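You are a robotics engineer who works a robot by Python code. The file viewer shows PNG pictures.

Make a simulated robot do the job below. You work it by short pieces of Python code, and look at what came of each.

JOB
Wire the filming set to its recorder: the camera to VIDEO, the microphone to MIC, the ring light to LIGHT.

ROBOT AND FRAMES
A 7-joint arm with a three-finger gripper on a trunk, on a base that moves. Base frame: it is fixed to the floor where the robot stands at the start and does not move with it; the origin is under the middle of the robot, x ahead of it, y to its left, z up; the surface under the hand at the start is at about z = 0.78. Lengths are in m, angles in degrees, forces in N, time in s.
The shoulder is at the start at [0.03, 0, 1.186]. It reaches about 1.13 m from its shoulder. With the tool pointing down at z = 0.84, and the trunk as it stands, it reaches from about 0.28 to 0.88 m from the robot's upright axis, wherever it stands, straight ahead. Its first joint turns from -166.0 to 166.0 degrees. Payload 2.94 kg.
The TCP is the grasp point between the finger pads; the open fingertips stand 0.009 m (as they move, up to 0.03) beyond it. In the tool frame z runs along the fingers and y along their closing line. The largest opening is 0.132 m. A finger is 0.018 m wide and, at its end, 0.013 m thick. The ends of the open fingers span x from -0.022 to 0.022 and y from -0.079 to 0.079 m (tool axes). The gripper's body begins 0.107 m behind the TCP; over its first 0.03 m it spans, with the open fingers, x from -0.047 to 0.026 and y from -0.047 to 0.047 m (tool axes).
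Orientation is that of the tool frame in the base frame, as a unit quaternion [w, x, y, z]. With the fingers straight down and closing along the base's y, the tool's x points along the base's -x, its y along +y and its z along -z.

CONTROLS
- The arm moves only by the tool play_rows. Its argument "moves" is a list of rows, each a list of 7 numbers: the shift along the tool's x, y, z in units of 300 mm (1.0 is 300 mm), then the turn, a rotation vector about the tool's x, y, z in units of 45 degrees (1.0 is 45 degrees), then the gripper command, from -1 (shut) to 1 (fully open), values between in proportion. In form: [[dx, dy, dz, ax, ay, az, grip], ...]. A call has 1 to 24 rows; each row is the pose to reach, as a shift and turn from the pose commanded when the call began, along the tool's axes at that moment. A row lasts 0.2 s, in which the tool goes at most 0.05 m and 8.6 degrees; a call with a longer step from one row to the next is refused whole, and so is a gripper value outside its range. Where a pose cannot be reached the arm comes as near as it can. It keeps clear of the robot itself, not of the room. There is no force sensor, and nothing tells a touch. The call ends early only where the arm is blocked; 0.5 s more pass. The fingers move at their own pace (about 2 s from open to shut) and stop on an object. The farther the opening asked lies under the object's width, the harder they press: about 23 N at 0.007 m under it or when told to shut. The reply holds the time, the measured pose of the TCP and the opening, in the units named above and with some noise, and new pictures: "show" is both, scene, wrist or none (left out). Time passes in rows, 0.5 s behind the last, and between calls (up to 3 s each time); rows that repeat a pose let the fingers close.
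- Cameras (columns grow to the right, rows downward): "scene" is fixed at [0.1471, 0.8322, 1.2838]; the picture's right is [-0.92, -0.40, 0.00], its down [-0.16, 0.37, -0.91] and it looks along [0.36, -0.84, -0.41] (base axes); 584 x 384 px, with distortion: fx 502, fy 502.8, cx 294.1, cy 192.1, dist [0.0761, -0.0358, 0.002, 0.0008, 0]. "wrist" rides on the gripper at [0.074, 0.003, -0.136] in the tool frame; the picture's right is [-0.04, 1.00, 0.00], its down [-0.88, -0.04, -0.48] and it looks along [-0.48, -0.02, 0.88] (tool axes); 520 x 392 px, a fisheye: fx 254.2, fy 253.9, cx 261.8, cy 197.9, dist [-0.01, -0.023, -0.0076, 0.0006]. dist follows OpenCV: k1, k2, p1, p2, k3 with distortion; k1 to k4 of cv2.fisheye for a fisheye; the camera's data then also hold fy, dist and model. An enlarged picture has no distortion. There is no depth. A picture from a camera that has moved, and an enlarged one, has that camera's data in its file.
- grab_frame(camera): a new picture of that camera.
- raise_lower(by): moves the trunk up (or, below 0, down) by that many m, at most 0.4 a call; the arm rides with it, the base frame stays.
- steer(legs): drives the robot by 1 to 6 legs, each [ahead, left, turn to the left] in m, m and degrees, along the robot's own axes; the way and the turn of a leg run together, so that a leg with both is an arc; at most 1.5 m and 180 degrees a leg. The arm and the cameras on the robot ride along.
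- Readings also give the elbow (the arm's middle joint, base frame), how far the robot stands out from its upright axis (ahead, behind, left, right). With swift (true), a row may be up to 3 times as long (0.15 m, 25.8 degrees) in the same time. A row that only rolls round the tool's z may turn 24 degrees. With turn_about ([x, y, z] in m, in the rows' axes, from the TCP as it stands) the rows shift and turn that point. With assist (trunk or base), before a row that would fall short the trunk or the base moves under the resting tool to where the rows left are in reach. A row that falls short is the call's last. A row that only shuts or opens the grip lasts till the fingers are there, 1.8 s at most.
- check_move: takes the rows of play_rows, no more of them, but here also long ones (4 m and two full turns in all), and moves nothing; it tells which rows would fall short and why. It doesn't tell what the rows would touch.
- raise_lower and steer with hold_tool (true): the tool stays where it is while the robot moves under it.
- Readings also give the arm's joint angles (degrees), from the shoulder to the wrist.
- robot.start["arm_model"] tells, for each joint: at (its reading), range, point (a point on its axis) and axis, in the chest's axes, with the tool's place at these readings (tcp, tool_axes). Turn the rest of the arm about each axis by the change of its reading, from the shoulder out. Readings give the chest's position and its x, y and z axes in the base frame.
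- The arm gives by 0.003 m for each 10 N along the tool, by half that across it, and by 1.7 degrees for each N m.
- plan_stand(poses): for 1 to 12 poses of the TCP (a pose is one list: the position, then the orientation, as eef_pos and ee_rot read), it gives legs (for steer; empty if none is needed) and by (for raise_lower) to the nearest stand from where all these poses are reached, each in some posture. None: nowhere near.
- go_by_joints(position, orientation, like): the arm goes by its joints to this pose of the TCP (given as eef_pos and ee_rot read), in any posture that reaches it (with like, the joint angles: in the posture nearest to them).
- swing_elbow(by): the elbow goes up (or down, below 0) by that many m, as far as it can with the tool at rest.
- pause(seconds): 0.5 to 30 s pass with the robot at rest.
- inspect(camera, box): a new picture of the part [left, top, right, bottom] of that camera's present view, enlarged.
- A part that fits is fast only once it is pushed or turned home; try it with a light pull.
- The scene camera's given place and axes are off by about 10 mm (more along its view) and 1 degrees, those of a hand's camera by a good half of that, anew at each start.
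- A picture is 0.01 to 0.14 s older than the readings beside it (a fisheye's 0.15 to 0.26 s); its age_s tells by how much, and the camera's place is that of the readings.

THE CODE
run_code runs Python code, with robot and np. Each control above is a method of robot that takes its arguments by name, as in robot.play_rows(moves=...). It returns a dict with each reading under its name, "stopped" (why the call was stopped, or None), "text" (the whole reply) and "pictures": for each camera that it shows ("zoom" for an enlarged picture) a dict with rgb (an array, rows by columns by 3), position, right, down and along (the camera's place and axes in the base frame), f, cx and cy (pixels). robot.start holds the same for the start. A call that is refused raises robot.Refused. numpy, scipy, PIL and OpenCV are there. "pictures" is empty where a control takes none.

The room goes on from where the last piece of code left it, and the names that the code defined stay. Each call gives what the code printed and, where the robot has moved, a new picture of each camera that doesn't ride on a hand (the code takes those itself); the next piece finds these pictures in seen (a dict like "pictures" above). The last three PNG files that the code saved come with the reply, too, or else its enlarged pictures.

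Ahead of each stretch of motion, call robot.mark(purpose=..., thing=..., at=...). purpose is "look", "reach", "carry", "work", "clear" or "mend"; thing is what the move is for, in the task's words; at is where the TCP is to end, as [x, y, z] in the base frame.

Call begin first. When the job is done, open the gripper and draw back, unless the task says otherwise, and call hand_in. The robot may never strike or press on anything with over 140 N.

Request:
begin()

```text
The code runs in /workdir/runs/start0.
clock: 0.0
eef_pos: [0.5, -0.0422, 1.1221]
ee_rot: [-0.001, 0.0, 1.0, 0.0]
gripper_width: 0.1319
joint angles: [5.4, -0.8, 20.5, 107.0, 0.0, 53.2, -5.4]
elbow: [0.142, -0.0086, 1.6037]
trunk travel left (down, up): [-0.25, 0.29]
robot x, y, heading: [0.0042, -0.0029, 0.0]
stands out: [0.554, 0.27, 0.275, 0.27]
chest position: [0.0034, 0.0008, 1.1857]
chest axes: [[1.0, 0.0, -0.0035], [0.0, 1.0, -0.0007], [0.0035, 0.0007, 1.0]]
at 0 s; pictures: scene
```

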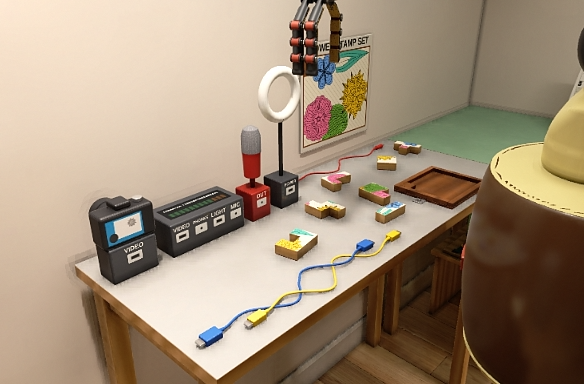

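```python
import json
from PIL import Image
print({k:(v if k not in('pictures',) else None) for k,v in robot.start.items()})
r=robot.grab_frame(camera="wrist")
w=r['pictures']['wrist']
print({k:v for k,v in w.items() if k!='rgb'})
Image.fromarray(w['rgb']).resize((1040,784),Image.LANCZOS).save('w0.png')
z=robot.inspect(camera="scene",box=[70,170,260,295])
print({k:v for k,v in z['pictures']['zoom'].items() if k!='rgb'}, z['pictures']['zoom']['rgb'].shape)
Image.fromarray(z['pictures']['zoom']['rgb']).save('z0.png')
z=robot.inspect(camera="scene",box=[220,120,410,245])
Image.fromarray(z['pictures']['zoom']['rgb']).save('z1.png')
```

```text
{'stopped': None, 'text': 'clock: 0.0\neef_pos: [0.5, -0.0422, 1.1221]\nee_rot: [-0.001, 0.0, 1.0, 0.0]\ngripper_width: 0.1319\njoint angles: [5.4, -0.8, 20.5, 107.0, 0.0, 53.2, -5.4]\nelbow: [0.142, -0.0086, 1.6037]\ntrunk travel left (down, up): [-0.25, 0.29]\nrobot x, y, heading: [0.0042, -0.0029, 0.0]\nstands out: [0.554, 0.27, 0.275, 0.27]\nchest position: [0.0034, 0.0008, 1.1857]\nchest axes: [[1.0, 0.0, -0.0035], [0.0, 1.0, -0.0007], [0.0035, 0.0007, 1.0]]', 'clock': 0.0, 'eef_pos': [0.5, -0.0422, 1.1221], 'ee_rot': [-0.001, 0.0, 1.0, 0.0], 'gripper_width': 0.1319, 'joint angles': [5.4, -0.8, 20.5, 107.0, 0.0, 53.2, -5.4], 'elbow': [0.142, -0.0086, 1.6037], 'trunk travel left (down, up)': [-0.25, 0.29], 'robot x, y, heading': [0.0042, -0.0029, 0.0], 'stands out': [0.554, 0.27, 0.275, 0.27], 'chest position': [0.0034, 0.0008, 1.1857], 'chest axes': [[1.0, 0.0, -0.0035], [0.0, 1.0, -0.0007], [0.0035, 0.0007, 1.0]], 'pictures': None, 'arm_model': {'at': [5.35, -0.79, 20.49, 106.99, 0.01, 53.16, -5.36], 'range': [[-164.0, 164.0], [-84.0, 118.0], [-26.0, 95.0], [2.0, 147.0], [-164.0, 164.0], [-115.0, 115.0], [-172.0, 172.0]], 'point':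 [[0.0265, -0.0007, -0.1768], [0.0259, -0.0008, 0.0012], [0.022, -0.0006, 0.2247], [0.1354, -0.0115, 0.4216], [0.2657, -0.0236, 0.3765], [0.4904, -0.0445, 0.2095], [0.4908, -0.0445, 0.1395]], 'axis': [[0.0035, 0.0007, -1.0], [0.0933, 0.9956, 0.001], [0.0933, 0.9956, 0.001], [0.0933, 0.9956, 0.001], [0.8004, -0.0744, -0.5948], [0.0935, 0.9956, 0.0012], [0.006, 0.0006, -1.0]], 'slides': [False, False, False, False, False, False, False], 'tcp': [0.492, -0.0444, -0.0585], 'tool_axes': [[-1.0, 0.0, -0.006], [0.0, 1.0, 0.0006], [0.006, 0.0006, -1.0]]}}
{'position': array([ 0.4269, -0.0392,  1.2583]), 'right': array([ 4.200e-02,  9.992e-01, -5.000e-04]), 'down': array([ 0.8794, -0.0366,  0.4747]), 'along': array([ 0.4743, -0.0204, -0.8802]), 'f': 254.2, 'cx': 261.8, 'cy': 197.9, 'fy': 253.9, 'dist': array([-0.01  , -0.023 , -0.0076,  0.0006]), 'model': 'fisheye', 'age_s': 0.236}
{'position': array([0.1471, 0.8322, 1.2838]), 'right': array([-0.9172, -0.3984,  0.    ]), 'down': array([-0.1618,  0.3725, -0.9138]), 'along': array([ 0.3641, -0.8382, -0.4061]), 'f': 1554.7, 'cx': 687.3, 'cy': 68.2, 'age_s': 0.098} (385, 584, 3)
at 0 s; pictures: w0.png, z0.png, z1.png
```

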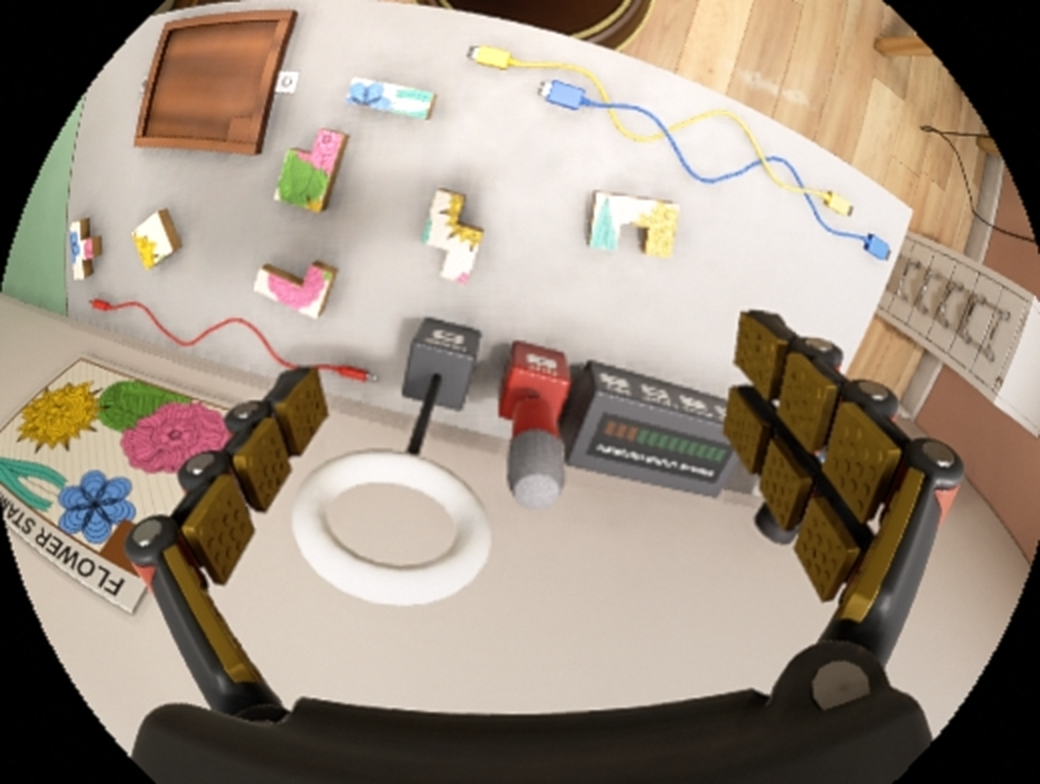

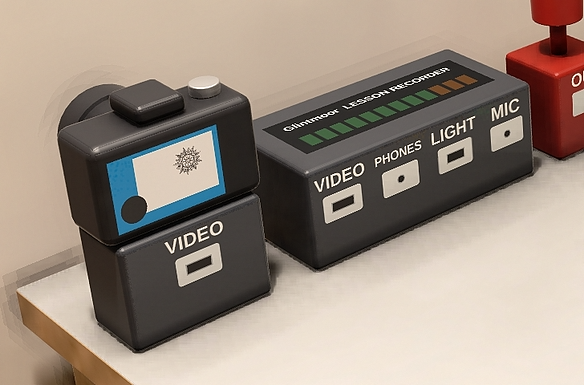

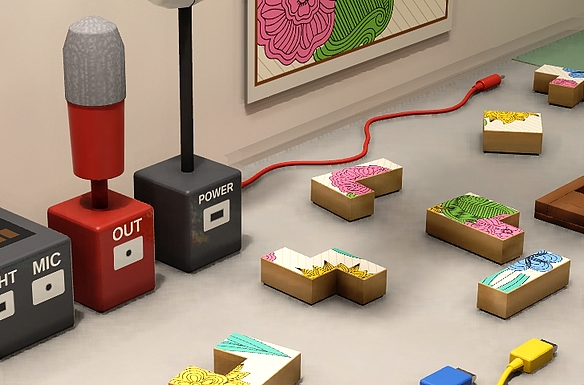

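```python
Z={}
def zoom(cam,box,name,scale=1.5):
    z=robot.inspect(camera=cam,box=box)['pictures']['zoom']
    Z[name]=z
    im=Image.fromarray(z['rgb'])
    if scale!=1: im=im.resize((int(im.width*scale),int(im.height*scale)),Image.LANCZOS)
    im.save(name+'.png')
    return z
zoom('scene',[180,295,280,360],'pA')
zoom('scene',[330,215,420,274],'pB')
zoom('scene',[160,188,260,254],'rec')
```

```text
at 0 s; pictures: pA.png, pB.png, rec.png
```

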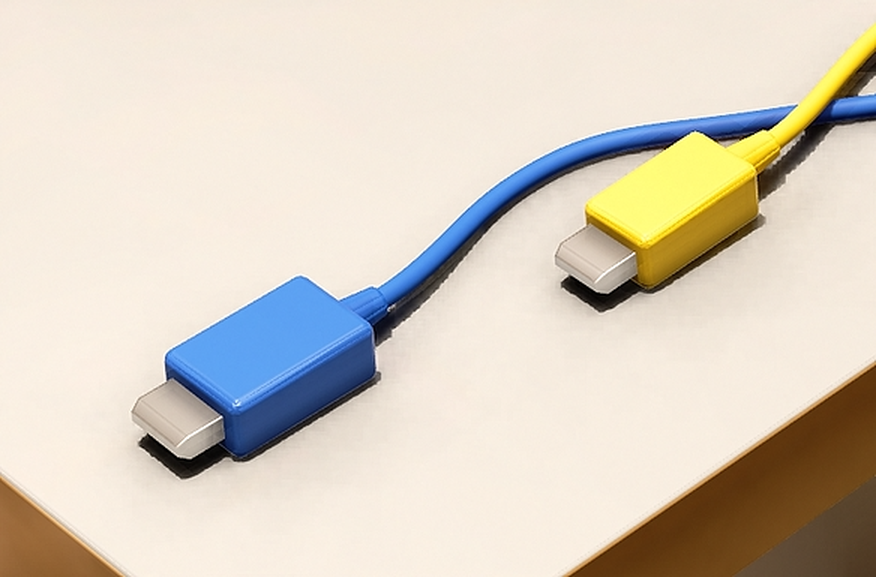

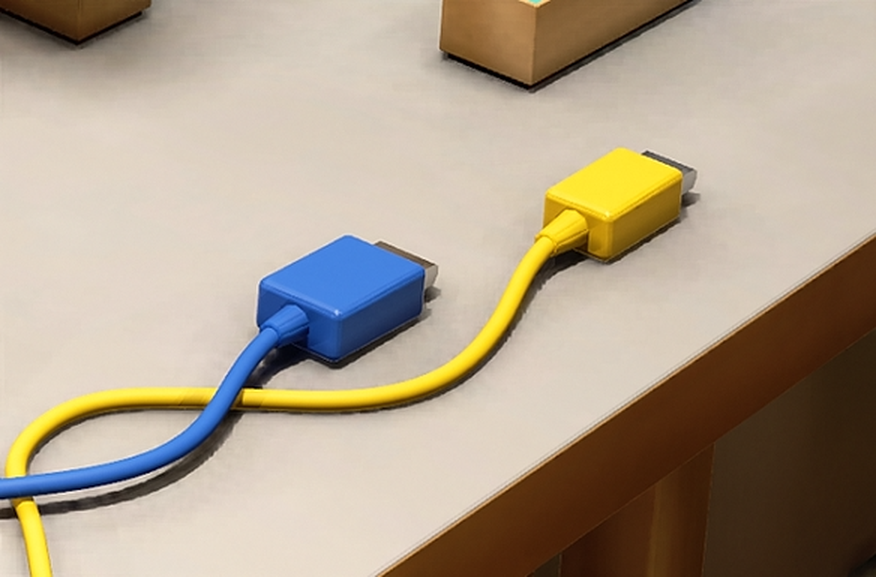

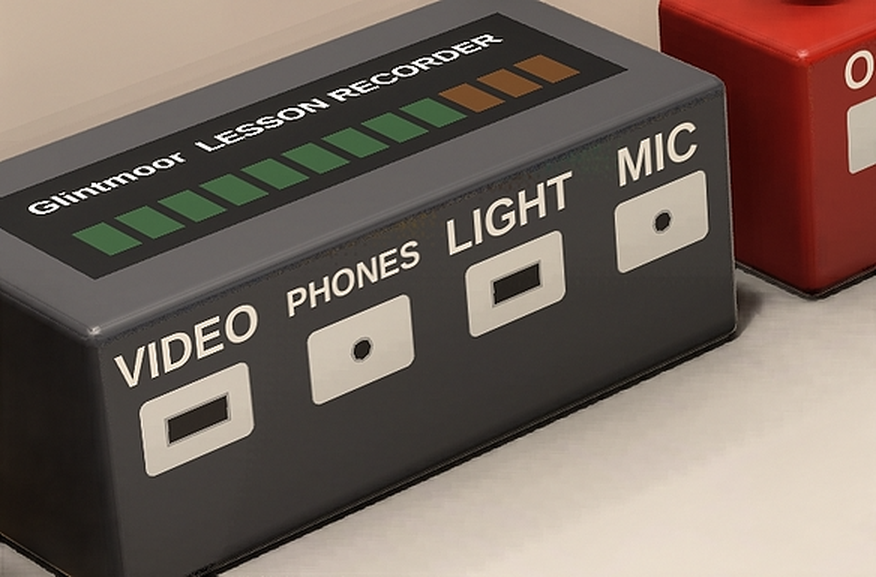

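```python
zoom('scene',[225,160,325,226],'ml')
zoom('scene',[85,220,185,286],'cam')
zoom('wrist',[130,150,230,225],'redw')
```

```text
at 0 s; pictures: ml.png, cam.png, redw.png
```

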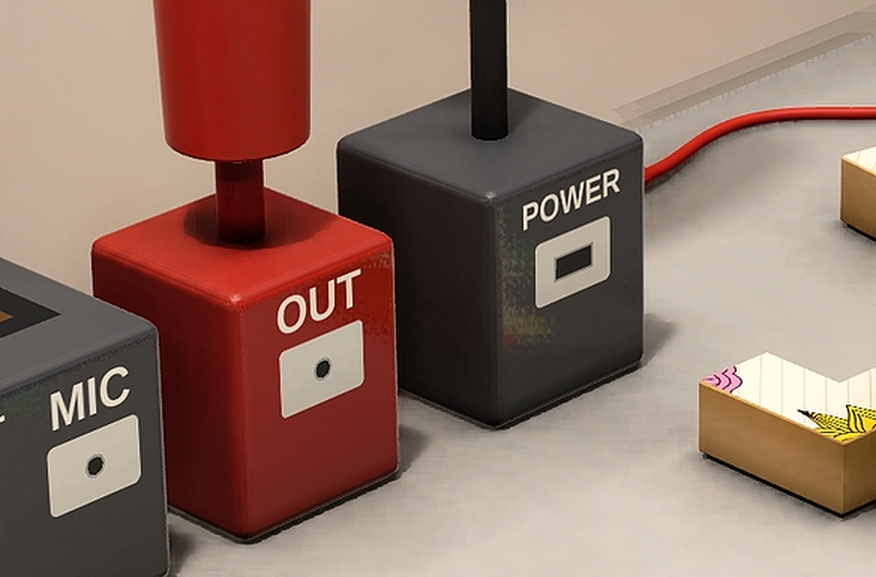

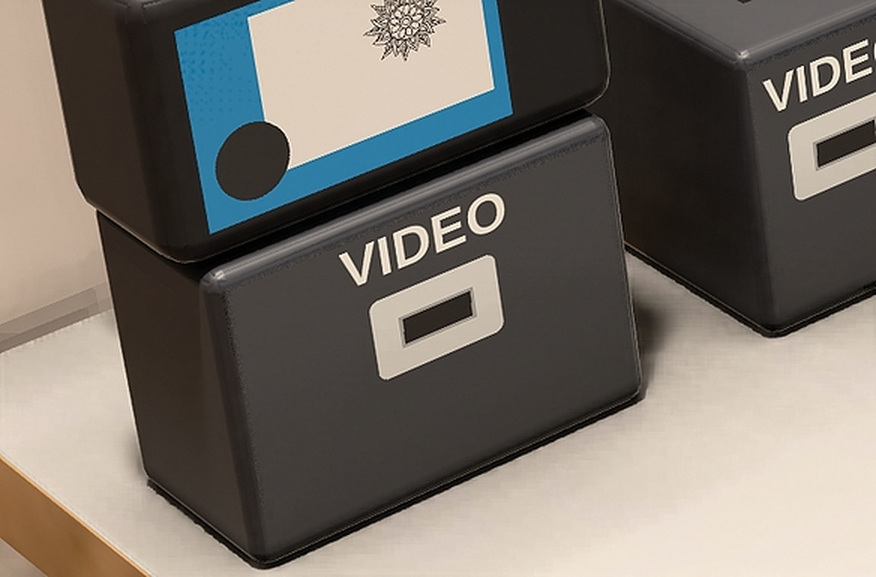

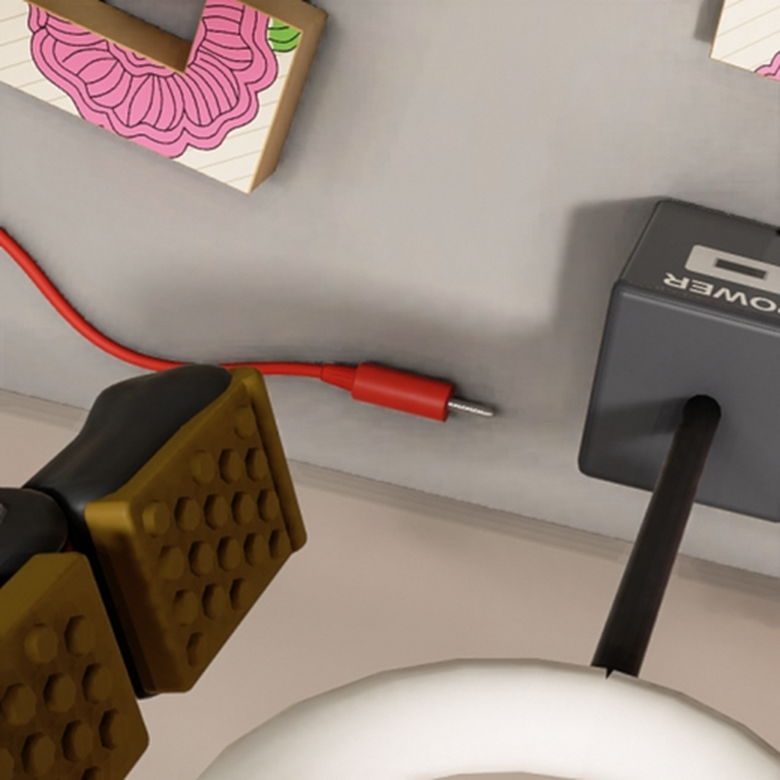

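```python
import cv2, pickle
from scipy.spatial.transform import Rotation as Rot
np.set_printoptions(precision=4,suppress=True,linewidth=150)
print({k:v for k,v in robot.start['pictures']['scene'].items() if k!='rgb'})
r=robot.grab_frame(camera="wrist"); print(r.keys()); print(r['text'])
zoom('wrist',[190,130,390,280],'w_dev')
zoom('wrist',[220,5,320,80],'w_pB')
zoom('wrist',[380,70,470,150],'w_pA')
for n in ['w_dev','w_pB','w_pA']: print({k:v for k,v in Z[n].items() if k!='rgb'},Z[n]['rgb'].shape)
```

```text
{'position': array([0.1471, 0.8322, 1.2838]), 'right': array([-0.9172, -0.3984,  0.    ]), 'down': array([-0.1618,  0.3725, -0.9138]), 'along': array([ 0.3641, -0.8382, -0.4061]), 'f': 502.0, 'cx': 294.1, 'cy': 192.1, 'fy': 502.8, 'dist': array([ 0.0761, -0.0358,  0.002 ,  0.0008,  0.    ]), 'model': 'radial', 'age_s': 0.098}
dict_keys(['stopped', 'text', 'taken', 'pictures'])
taken
{'position': array([ 0.4269, -0.0392,  1.2583]), 'right': array([ 0.042 ,  0.9992, -0.0005]), 'down': array([ 0.8794, -0.0366,  0.4747]), 'along': array([ 0.4743, -0.0204, -0.8802]), 'f': 589.5, 'cx': 178.0, 'cy': 239.5, 'age_s': 0.236} (520, 520, 3)
{'position': array([ 0.4269, -0.0392,  1.2583]), 'right': array([ 0.042 ,  0.9992, -0.0005]), 'down': array([ 0.8794, -0.0366,  0.4747]), 'along': array([ 0.4743, -0.0204, -0.8802]), 'f': 1007.6, 'cx': 215.4, 'cy': 1018.6, 'age_s': 0.236} (520, 520, 3)
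{'position': array([ 0.4269, -0.0392,  1.2583]), 'right': array([ 0.042 ,  0.9992, -0.0005]), 'down': array([ 0.8794, -0.0366,  0.4747]), 'along': array([ 0.4743, -0.0204, -0.8802]), 'f': 633.0, 'cx': -323.7, 'cy': 584.8, 'age_s': 0.236} (520, 520, 3)
at 0 s; pictures: w_dev.png, w_pB.png, w_pA.png
```

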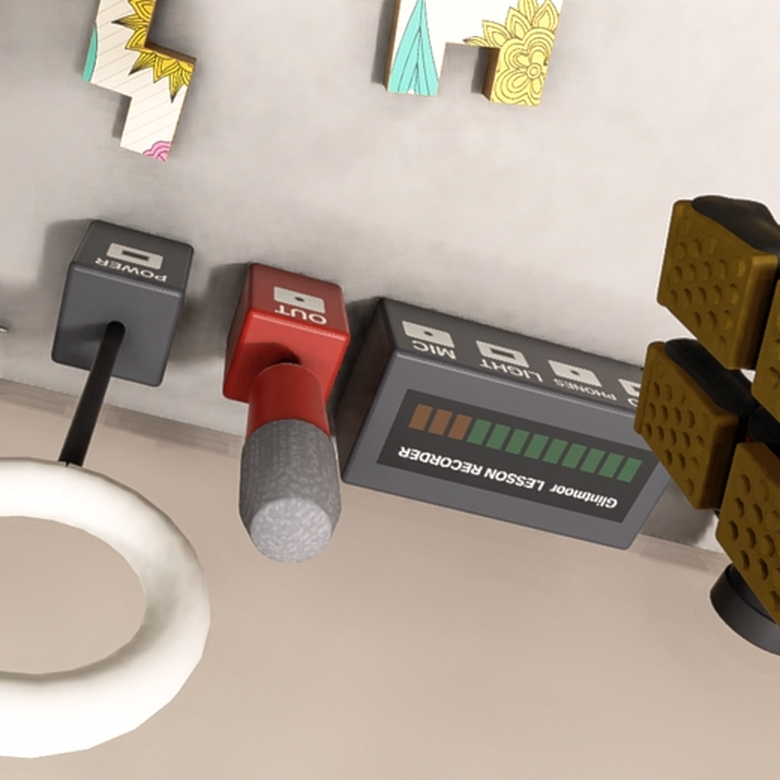

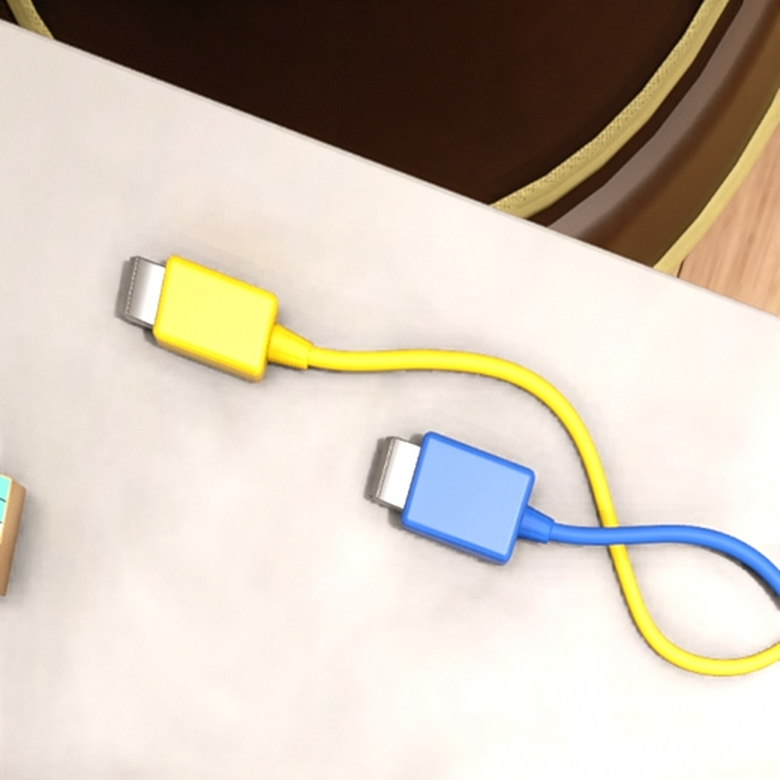

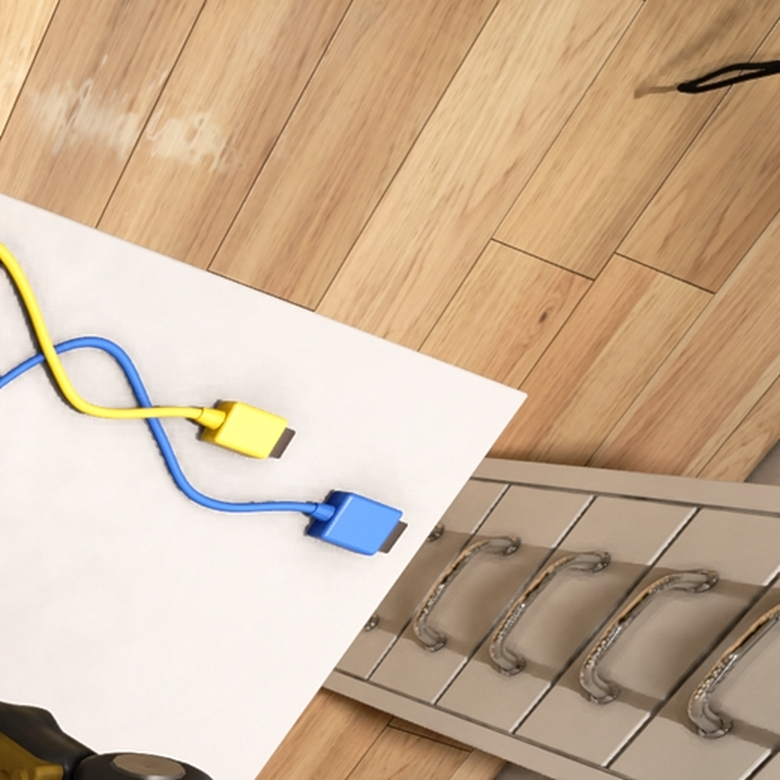

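```python
def Rc(p): 
    M=np.array([p['right'],p['down'],p['along']],float).T
    U,_,Vt=np.linalg.svd(M); return U@Vt
def cam_ray(p,u,v):
    m=p.get('model')
    fy=p.get('fy',p['f'])
    K=np.array([[p['f'],0,p['cx']],[0,fy,p['cy']],[0,0,1.]])
    if m=='fisheye':
        x=cv2.fisheye.undistortPoints(np.array([[[u,v]]],float),K,np.array(p['dist'],float))[0,0]
    elif m=='radial':
        x=cv2.undistortPoints(np.array([[[u,v]]],float),K,np.array(p['dist'],float))[0,0]
    else: x=np.array([(u-p['cx'])/p['f'],(v-p['cy'])/fy])
    d=np.array([x[0],x[1],1.]); return d/np.linalg.norm(d)
def ray(p,u,v): return np.array(p['position'],float),Rc(p)@cam_ray(p,u,v)
def proj(p,X):
    X=np.atleast_2d(X).astype(float); c=(X-p['position'])@Rc(p)
    m=p.get('model'); fy=p.get('fy',p['f'])
    if m=='fisheye':
        r=np.hypot(c[:,0],c[:,1]); th=np.arctan2(r,c[:,2]); k=p['dist']
        td=th*(1+k[0]*th**2+k[1]*th**4+k[2]*th**6+k[3]*th**8); s=td/np.maximum(r,1e-9)
        x,y=c[:,0]*s,c[:,1]*s
    else:
        x,y=c[:,0]/c[:,2],c[:,1]/c[:,2]
        if m=='radial':
            k=p['dist']; r2=x*x+y*y; g=1+k[0]*r2+k[1]*r2**2+k[4]*r2**3
            x,y=x*g+2*k[2]*x*y+k[3]*(r2+2*x*x), y*g+k[2]*(r2+2*y*y)+2*k[3]*x*y
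    return np.c_[p['f']*x+p['cx'],fy*y+p['cy']]
def zr(name,u,v,s=1.5): return ray(Z[name],(u+.5)/s-.5,(v+.5)/s-.5)
def tri(*rays):
    A=np.zeros((3,3));b=np.zeros(3)
    for o,d in rays:
        P=np.eye(3)-np.outer(d,d);A+=P;b+=P@o
    X=np.linalg.solve(A,b)
    return X,[round(float(np.linalg.norm(np.cross(X-o,d))),4) for o,d in rays]
def onz(r,z): o,d=r; return o+d*(z-o[2])/d[2]
print('POWER',tri(zr('ml',574,261),zr('w_dev',134,254)))
print('OUT',tri(zr('ml',322,368),zr('w_dev',299,299)))
print('MIC',tri(zr('rec',662,221),zr('w_dev',427,333)))
print('LIGHT',tri(zr('rec',516,283),zr('w_dev',502,353)))
print('PHONES',tri(zr('rec',362,348),zr('w_dev',575,373)))
print('blueB top',tri(zr('pB',342,277),zr('w_pB',471,497)))
print('yelB top',tri(zr('pB',613,184),zr('w_pB',217,314)))
print('blueA top',tri(zr('pA',269,341),zr('w_pA',366,525)))
print('yelA top',tri(zr('pA',671,189),zr('w_pA',254,431)))
S0=robot.start['pictures']['scene']
print('corner',tri(ray(S0,217,380),zr('w_pA',526,395)))
def topmap(p,z,x0=.25,x1=.85,y0=-.7,y1=.55,res=.001):
    xs=np.arange(x1,x0,-res); ys=np.arange(y1,y0,-res)
    XX,YY=np.meshgrid(xs,ys,indexing='ij')
    uv=proj(p,np.c_[XX.ravel(),YY.ravel(),np.full(XX.size,z)]).reshape(*XX.shape,2).astype(np.float32)
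    im=cv2.remap(p['rgb'],uv[...,0],uv[...,1],cv2.INTER_CUBIC).copy()
    for x in np.arange(np.ceil(x0*10)/10,x1,.1):
        i=int(round((x1-x)/res)); cv2.line(im,(0,i),(im.shape[1],i),(0,120,0),1); cv2.putText(im,'%.1f'%x,(2,i-2),0,.4,(0,0,255))
    for y in np.arange(np.ceil(y0*10)/10,y1,.1):
        j=int(round((y1-y)/res)); cv2.line(im,(j,0),(j,im.shape[0]),(0,120,0),1); cv2.putText(im,'%.1f'%y,(j+2,12),0,.4,(0,0,255))
    return im
Image.fromarray(topmap(w,0.785)).save('map.png')
Image.fromarray(topmap(S0,0.785)).save('map2.png')
```

```text
POWER (array([ 0.5807, -0.1178,  0.8298]), [0.0118, 0.0118])
OUT (array([ 0.6098, -0.0336,  0.8308]), [0.011, 0.011])
MIC (array([0.6336, 0.0346, 0.8307]), [0.0101, 0.0101])
LIGHT (array([0.6476, 0.0757, 0.8311]), [0.0098, 0.0098])
PHONES (array([0.6617, 0.1165, 0.8315]), [0.0095, 0.0095])
blueB top (array([ 0.3705, -0.0027,  0.7953]), [0.0101, 0.0101])
yelB top (array([ 0.3303, -0.0647,  0.7928]), [0.01, 0.01])
blueA top (array([0.5001, 0.3419, 0.8002]), [0.0075, 0.0075])
yelA top (array([0.4582, 0.2794, 0.7992]), [0.008, 0.008])
corner (array([0.4511, 0.4038, 0.7866]), [0.0065, 0.0065])
at 0 s; pictures: map.png, map2.png
```

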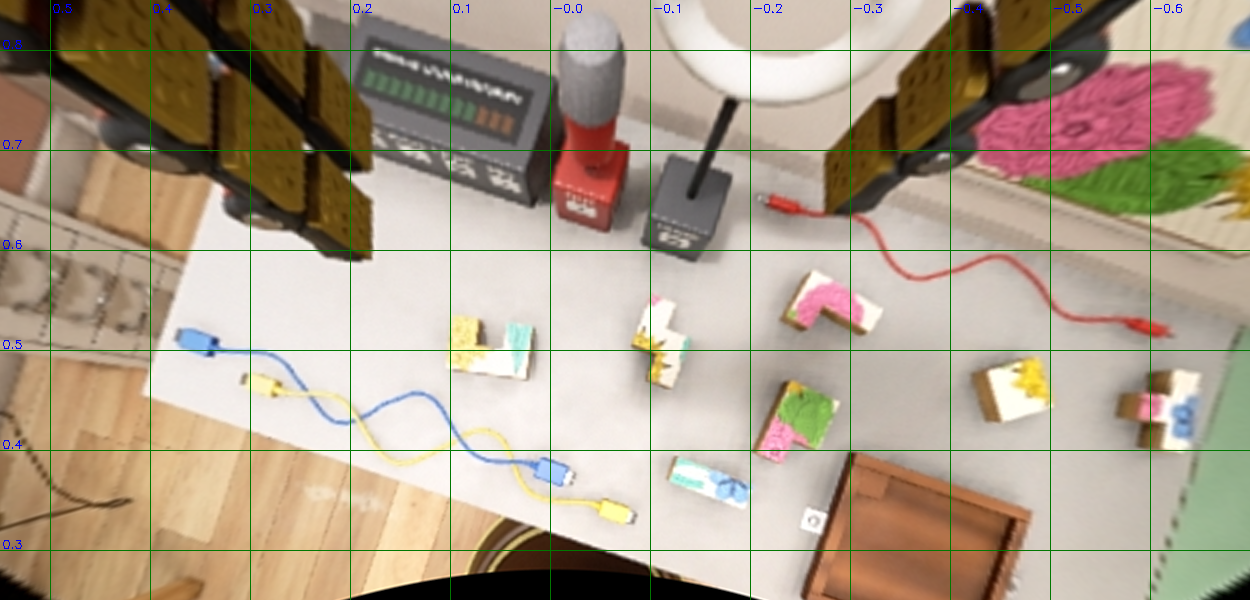

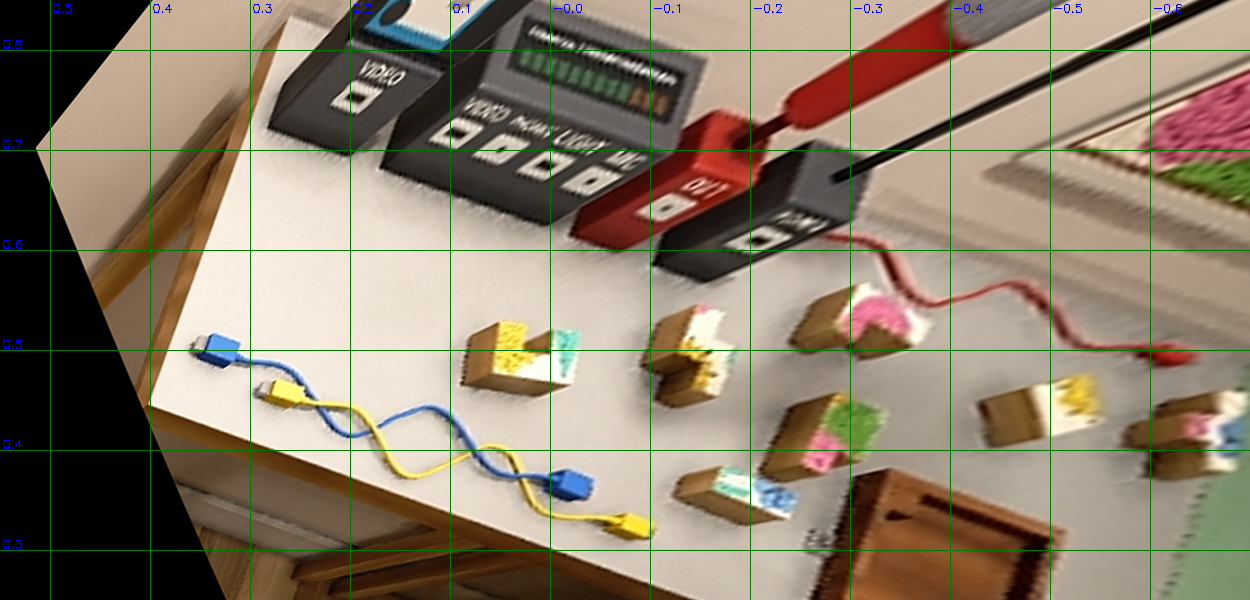

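```python
def q2R(q): return Rot.from_quat([q[1],q[2],q[3],q[0]]).as_matrix()
def R2q(R): x,y,z,w_=Rot.from_matrix(R).as_quat(); return [w_,x,y,z]
def Rz(a): return Rot.from_euler('z',a,degrees=True).as_matrix()
def Ry(a): return Rot.from_euler('y',a,degrees=True).as_matrix()
def Rx(a): return Rot.from_euler('x',a,degrees=True).as_matrix()
R0=np.diag([-1.,1,-1])
def toolR(yaw,tilt=15,roll=0): return Rz(yaw)@Rx(roll)@Ry(-tilt)@R0
print(toolR(0,15))
cmd={'p':np.array([0.5,-0.0422,1.1221]),'R':R0.copy(),'g':1.0}
def row(p,R,g,c=None):
    c=c or cmd
    return list(c['R'].T@(np.array(p)-c['p'])/.3)+list(Rot.from_matrix(c['R'].T@R).as_rotvec(degrees=True)/45)+[float(g)]
def chk(*poses):
    r=robot.check_move(moves=[row(p,R,0) for p,R in poses]); print(r['text'])
chk(([.375,0.01,.90],toolR(-108)),([.375,0.01,.81],toolR(-108)),([.5,0.1,.93],toolR(-60)),([.65,0.165,.85],toolR(-19)),([.5,0.335,.9],toolR(72)),([.5,0.335,.81],toolR(72)),([.69,0.25,.85],toolR(-19)),([.335,-0.055,.81],toolR(-108)),([.56,-0.11,.85],toolR(-19)))
chk(([.55,-0.2,1.0],toolR(30)),([.64,-0.24,.81],toolR(72,15,20)),([.5,-0.4,1.0],toolR(-20)),([.52,-0.59,.81],toolR(-108,15,-20)))
def zoom_at(cam,base,X,rad,minpx=None):
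    # zoom on a ball of radius rad about X
    X=np.array(X,float); R=Rc(base)
    d=X-base['position']; d/=np.linalg.norm(d); a=np.cross(d,R[:,1]); a/=np.linalg.norm(a); b=np.cross(d,a)
    if d@R[:,2]<0.35: return None
    pts=[X+rad*(np.cos(t)*a+np.sin(t)*b) for t in np.arange(8)*np.pi/4]
    uv=proj(base,pts); H,W=base['rgb'].shape[:2]; c=proj(base,X)[0]
    if not(5<c[0]<W-5 and 5<c[1]<H-5): return None
    lo=uv.min(0);hi=uv.max(0)
    box=[int(max(0,lo[0])),int(max(0,lo[1])),int(min(W,hi[0]+1)),int(min(H,hi[1]+1))]
    try: return robot.inspect(camera=cam,box=box)['pictures']['zoom']
    except robot.Refused as e: print('refused',box,e); return None
PATCH={'U':[.495,.058,.803],'Zp':[.50,-.11,.803],'L':[.54,-.275,.803],'P':[.42,-.24,.803],'I':[.365,-.155,.803],'Sq':[.455,-.45,.803],'T':[.43,-.60,.803]}
V={}
def snap(name,cam='wrist',patches=None,reading=None):
    b=robot.grab_frame(camera=cam)['pictures'][cam]
    v={'cam':cam,'base':b,'z':{},'reading':reading}
    for k,X in (patches or PATCH).items():
        z=zoom_at(cam,b,X,.06)
        if z is not None: v['z'][k]=z
    V[name]=v; return v
v=snap('w0',reading=robot.start); s=snap('s0','scene')
def sheet(ims,name,cols=4,h=260):
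    ims=[cv2.resize(i,(int(i.shape[1]*h/i.shape[0]),h),interpolation=cv2.INTER_AREA) for i in ims]
    W=max(i.shape[1] for i in ims); rows=(len(ims)+cols-1)//cols
    o=np.zeros((rows*h,cols*W,3),np.uint8)
    for k,i in enumerate(ims): o[(k//cols)*h:(k//cols+1)*h,(k%cols)*W:(k%cols)*W+i.shape[1]]=i
    Image.fromarray(o).save(name)
sheet([z['rgb'] for z in v['z'].values()],'a.png'); sheet([z['rgb'] for z in s['z'].values()],'b.png')
zoom('scene',[270,0,390,80],'grip')
```

```text
[[-0.9659  0.      0.2588]
 [ 0.      1.      0.    ]
 [-0.2588  0.     -0.9659]]
every row is in reach
every row is in reach
at 0 s; pictures: scene, a.png, b.png, grip.png
```

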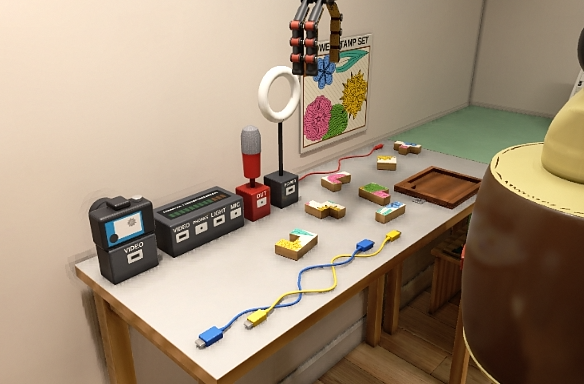

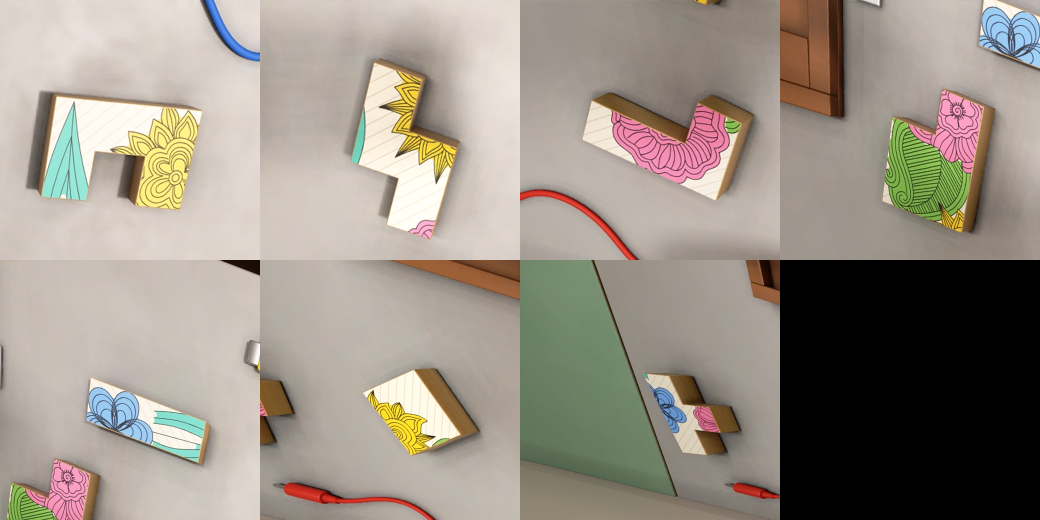

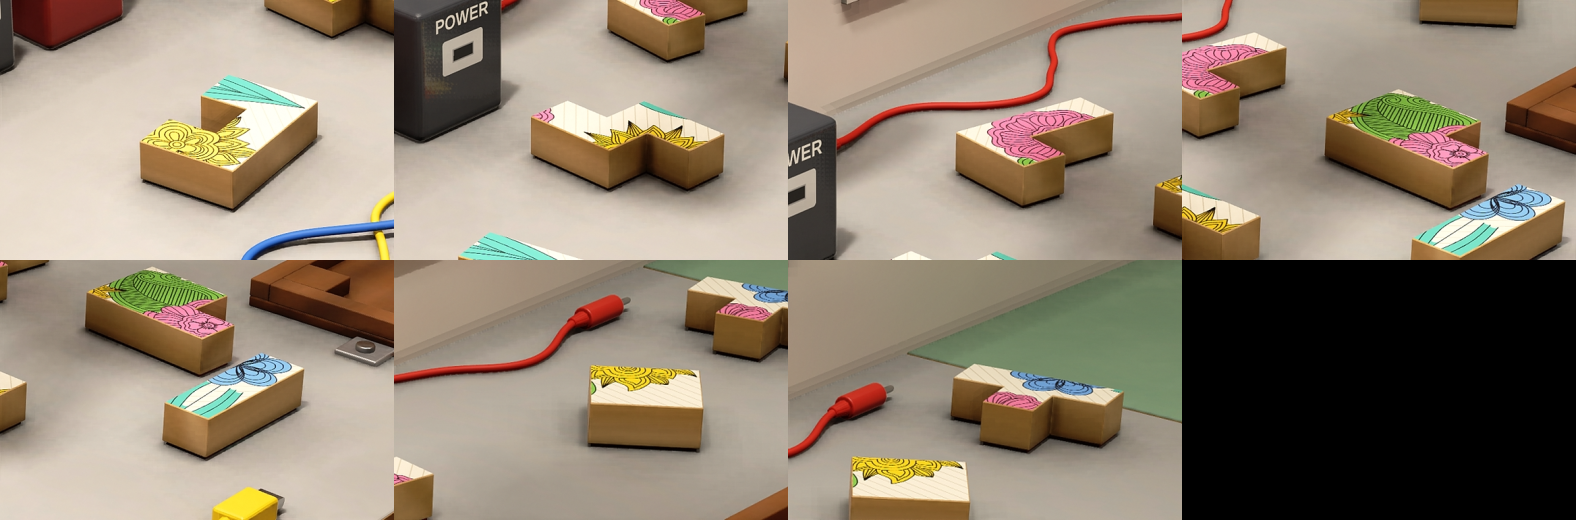

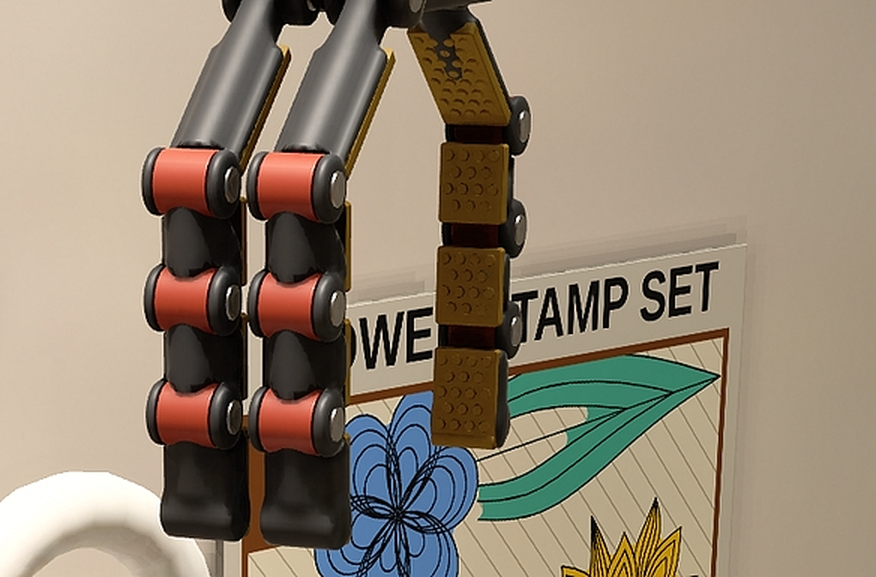

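```python
from scipy.spatial.transform import Slerp
from scipy.interpolate import CubicSpline, PchipInterpolator
def G(wd): return float(np.clip(2*wd/0.132-1,-1,1))
LOG=[]
def plan(wps,g=None,vmax=.035,wmax=7.0,ease=True,nmin=1):
    # wps: list of (p,R); smooth path from the commanded pose through them
    P=np.array([cmd['p']]+[np.array(w_[0],float) for w_ in wps]); Rs=[cmd['R']]+[w_[1] for w_ in wps]
    c=[0]
    for i in range(1,len(P)):
        a=np.degrees(Rot.from_matrix(Rs[i-1].T@Rs[i]).magnitude())
        c.append(c[-1]+max(np.linalg.norm(P[i]-P[i-1])/vmax,a/wmax,1e-3))
    c=np.array(c); f=PchipInterpolator(c,P) if len(P)>2 else (lambda s:P[0]+(P[1]-P[0])*s/c[-1]); sl=Slerp(c,Rot.from_matrix(Rs))
    n=max(nmin,int(np.ceil(c[-1]+(1.5 if ease and c[-1]>1.5 else 0))))
    while True:
        wt=np.ones(n)
        if ease and n>3: wt[0]=.5; wt[-1]=.4; wt[-2]=.8
        s=np.minimum(np.cumsum(wt)/wt.sum()*c[-1],c[-1])
        out=[(np.array(f(x)),sl(x).as_matrix()) for x in s]
        q=[(cmd['p'],cmd['R'])]+out
        if all(np.linalg.norm(q[i+1][0]-q[i][0])<.048 and np.degrees(Rot.from_matrix(q[i][1].T@q[i+1][1]).magnitude())<8.4 for i in range(n)): return out
        n+=1
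def play(poses,g=None,**kw):
    global last
    gs=[cmd['g'] if g is None else g]*len(poses) if not isinstance(g,list) else g
    for i in range(0,len(poses),24):
        ch=poses[i:i+24]
        r=robot.play_rows(moves=[row(p,R,gg) for (p,R),gg in zip(ch,gs[i:i+24])],**kw)
        cmd['p'],cmd['R']=ch[-1][0].copy(),ch[-1][1].copy(); cmd['g']=gs[i:i+24][-1]
        last=r; ep=np.array(r['eef_pos'])-cmd['p']; er=Rot.from_matrix(q2R(r['ee_rot'])@cmd['R'].T).as_rotvec(degrees=True)
        LOG.append((cmd['p'].copy(),cmd['R'].copy(),r))
        print('t',r['clock'],'n',len(ch),'pos',r['eef_pos'],'err mm',(ep*1000).round(1),'deg',er.round(2),'w',r['gripper_width'],'stopped',r['stopped'],'q',r['joint angles'],'chest',r['chest position'][2])
        if r['stopped']: print(r['text']); break
    return r
def move(*wps,g=None,**kw): return play(plan(list(wps),**kw),g)
robot.mark(purpose='reach',thing='blue video cable plug',at=[0.378,0.008,0.812])
r=move(([.435,0.0,1.02],toolR(-54,8)),g=G(.046))
print(r['text'])
v=snap('w1',reading=r)
Image.fromarray(v['base']['rgb']).resize((1040,784),Image.LANCZOS).save('w.png')
sheet([z['rgb'] for z in v['z'].values()],'a.png')
```

```text
t 3.1 n 10 pos [0.4337, -0.0023, 1.0238] err mm [-1.3 -2.3  3.8] deg [0.12 0.09 0.1 ] w 0.0455 stopped None q [-4.1, -7.4, 30.9, 119.7, -12.3, 33.0, 68.3] chest 1.186
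clock: 3.1
eef_pos: [0.4337, -0.0023, 1.0238]
ee_rot: [0.061, 0.452, 0.889, -0.031]
gripper_width: 0.0455
joint angles: [-4.1, -7.4, 30.9, 119.7, -12.3, 33.0, 68.3]
elbow: [0.1292, 0.0049, 1.598]
joints allow a turn about the tool's z of: [100.0, -240.0]
trunk travel left (down, up): [-0.25, 0.29]
robot x, y, heading: [0.0042, -0.0029, 0.0]
stands out: [0.479, 0.27, 0.276, 0.27]
chest position: [0.0034, 0.0014, 1.186]
chest axes: [[1.0, 0.0, -0.0028], [0.0, 1.0, -0.001], [0.0028, 0.001, 1.0]]
at 3 s; pictures: scene, w.png, a.png
```

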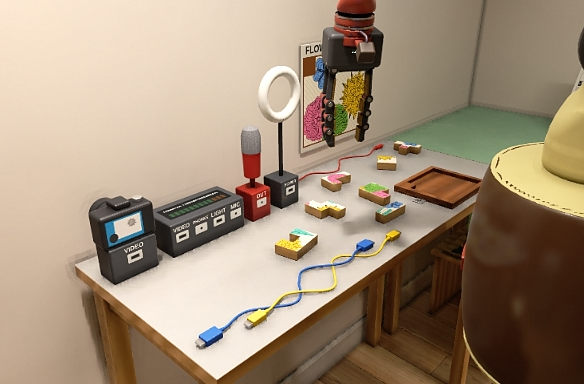

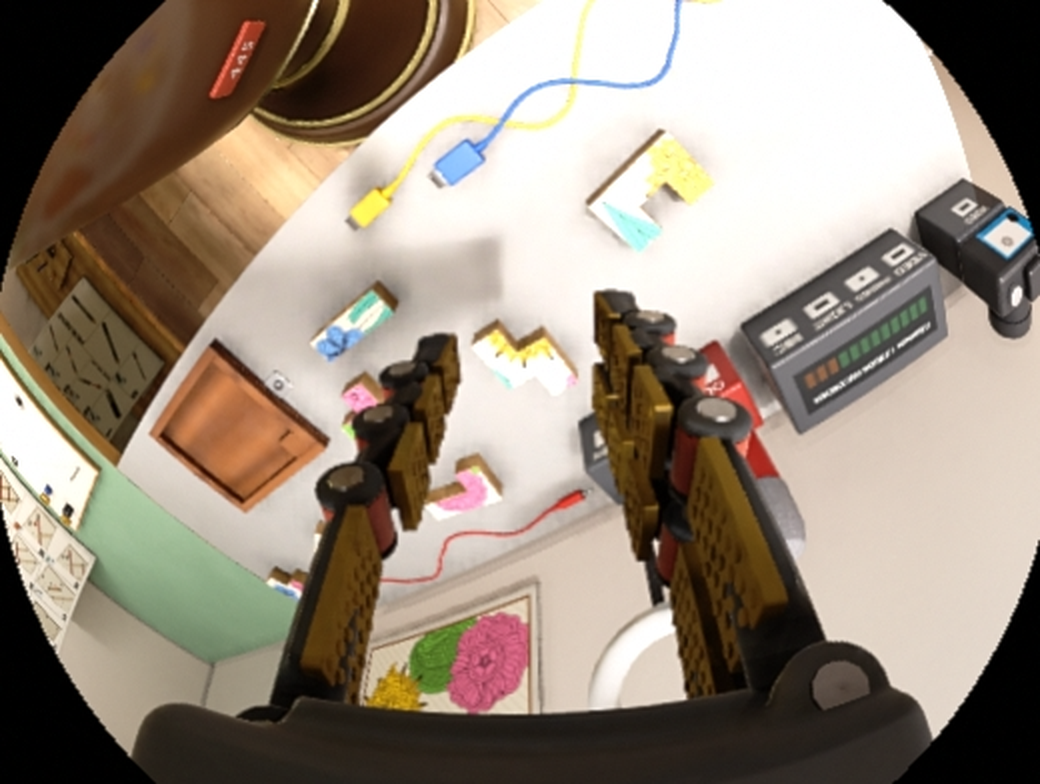

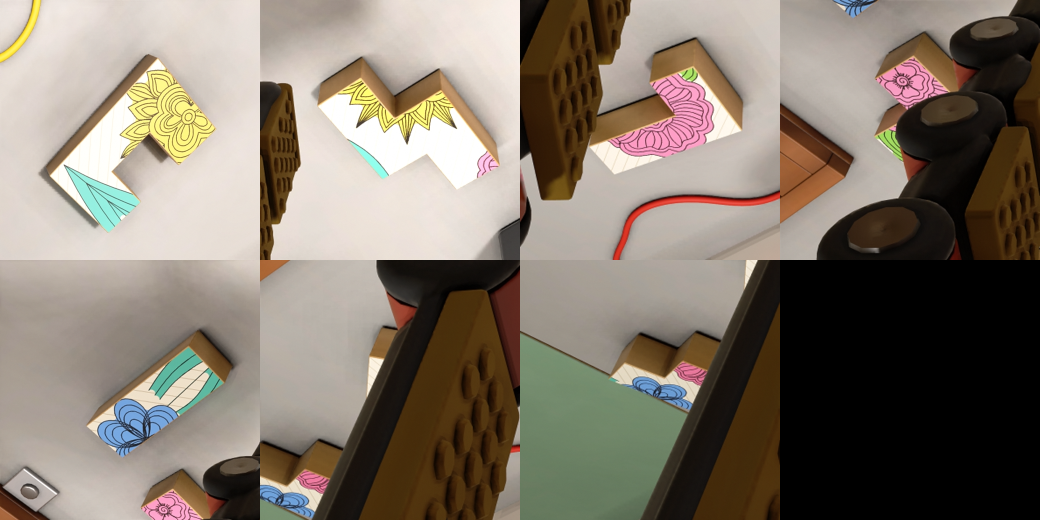

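```python
# nominal mount from the two readings
def mount(b,r): 
    R=q2R(r['ee_rot']); return R.T@(b['position']-np.array(r['eef_pos'])), R.T@Rc(b)
print(mount(V['w0']['base'],robot.start)); print(mount(V['w1']['base'],last))
old=V['w1']['base']
v=snap('w1',reading=r)
print(old['position'],v['base']['position'],v['base']['age_s'], Rot.from_matrix(Rc(old).T@Rc(v['base'])).as_rotvec(degrees=True))
print(mount(v['base'],last))
b2=robot.grab_frame(camera='wrist'); print(b2['taken'],b2['pictures']['wrist']['position'])
zoom('scene',[305,70,395,150],'g1')
zoom('scene',[290,0,410,80],'g2')
zoom('wrist',[200,130,340,230],'g3')
```

```text
(array([ 0.0734,  0.003 , -0.1361]), array([[-0.0419, -0.8784, -0.476 ],
       [ 0.9991, -0.0367, -0.0204],
       [ 0.0005, -0.4765,  0.8792]]))
(array([ 0.0756,  0.0046, -0.1365]), array([[-0.0437, -0.8782, -0.4763],
       [ 0.999 , -0.0389, -0.02  ],
       [-0.001 , -0.4767,  0.879 ]]))
[0.3823 0.076  1.1487] [0.3823 0.076  1.1487] 0.247 [0. 0. 0.]
(array([ 0.0756,  0.0046, -0.1365]), array([[-0.0437, -0.8782, -0.4763],
       [ 0.999 , -0.0389, -0.02  ],
       [-0.001 , -0.4767,  0.879 ]]))
 [0.3823 0.076  1.1487]
at 3 s; pictures: g1.png, g2.png, g3.png
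```

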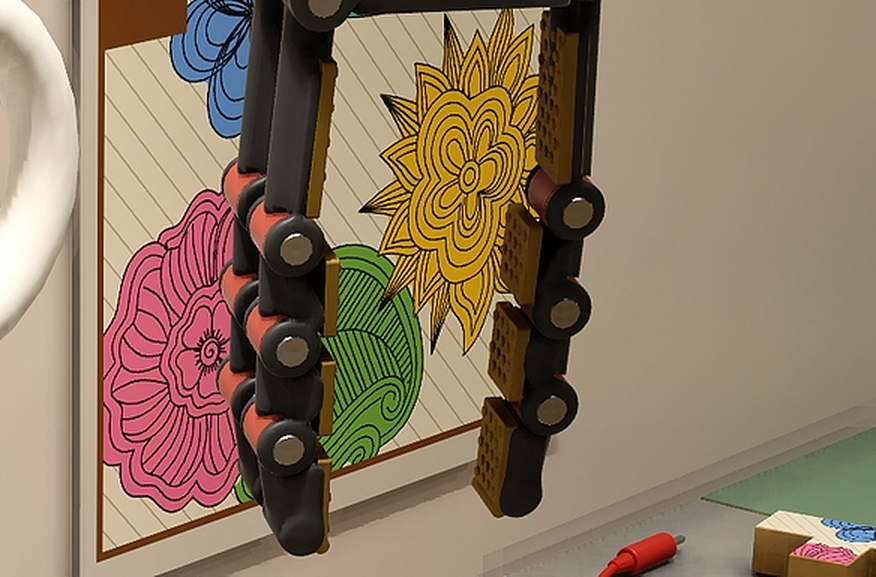

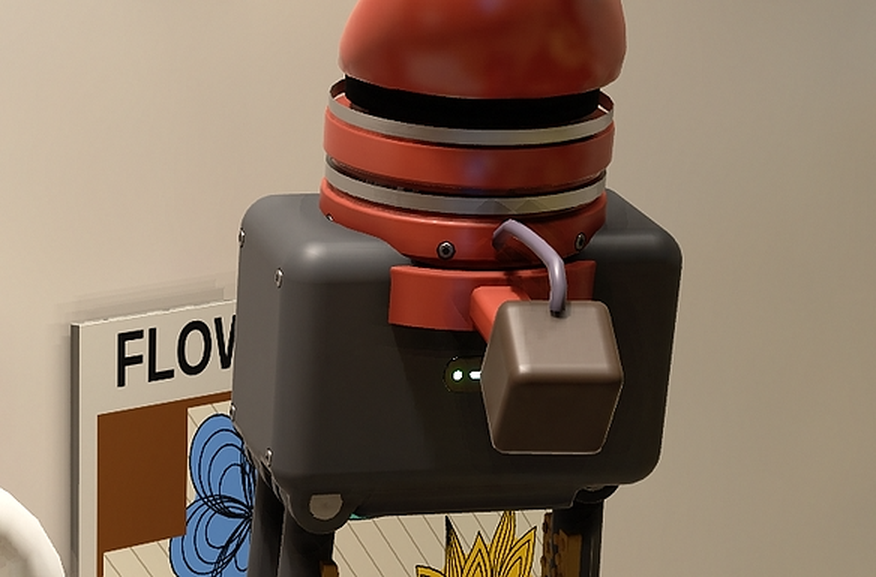

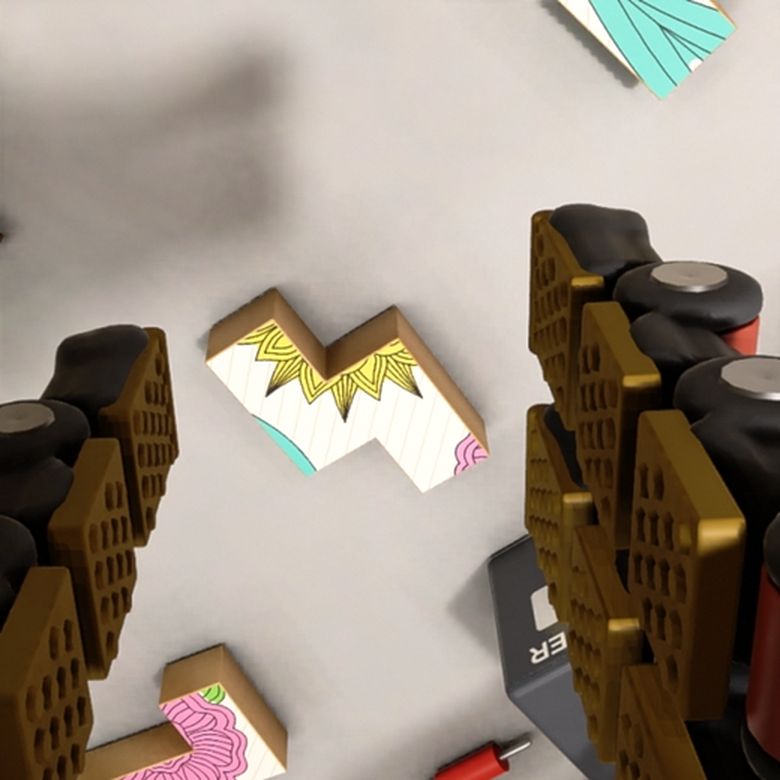

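```python
TG={'POWER':[.59,-.118,.83],'OUT':[.62,-.034,.83],'MIC':[.643,.035,.83],'LIGHT':[.657,.076,.83],'PHONES':[.671,.117,.83],'RV':[.685,.158,.83],'CV':[.715,.25,.83],
    'bB':[.378,-.003,.79],'yB':[.337,-.065,.79],'bA':[.505,.345,.79],'yA':[.463,.283,.79],'rA':[.64,-.23,.787],'rB':[.515,-.595,.787]}
def more(name,keys=None,rad=.04):
    v=V[name]
    for k in (keys or TG):
        z=zoom_at(v['cam'],v['base'],TG[k],rad)
        if z is not None: v['z'][k]=z
more('w1'); more('s0')
v=V['w1']
for n,box in [('fing',[200,130,340,230])]: v['z'][n]=robot.inspect(camera='wrist',box=box)['pictures']['zoom']
V['s1']={'cam':'scene','base':robot.grab_frame(camera='scene')['pictures']['scene'],'z':{'g1':Z['g1'],'g2':Z['g2']}}
sheet([v['z'][k]['rgb'] for k in TG if k in v['z']],'a.png',cols=5)
r=move(([.385,0.022,.90],toolR(-108,15)),g=G(.046))
v=snap('w2',reading=r); more('w2')
print(mount(v['base'],r))
Image.fromarray(v['base']['rgb']).resize((1040,784),Image.LANCZOS).save('w.png')
sheet([z['rgb'] for z in v['z'].values()],'b.png',cols=5)
```

```text
t 5.5 n 10 pos [0.3849, 0.0216, 0.9011] err mm [-0.1 -0.4  1.1] deg [-0.28  0.14  0.02] w 0.0455 stopped None q [-13.1, -0.2, 47.3, 111.4, -25.4, 31.9, 143.9] chest 1.1852
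(array([ 0.0726,  0.0016, -0.1364]), array([[-0.0423, -0.8776, -0.4775],
       [ 0.9991, -0.0375, -0.0197],
       [-0.0006, -0.4779,  0.8784]]))
at 5 s; pictures: scene, a.png, w.png, b.png
```

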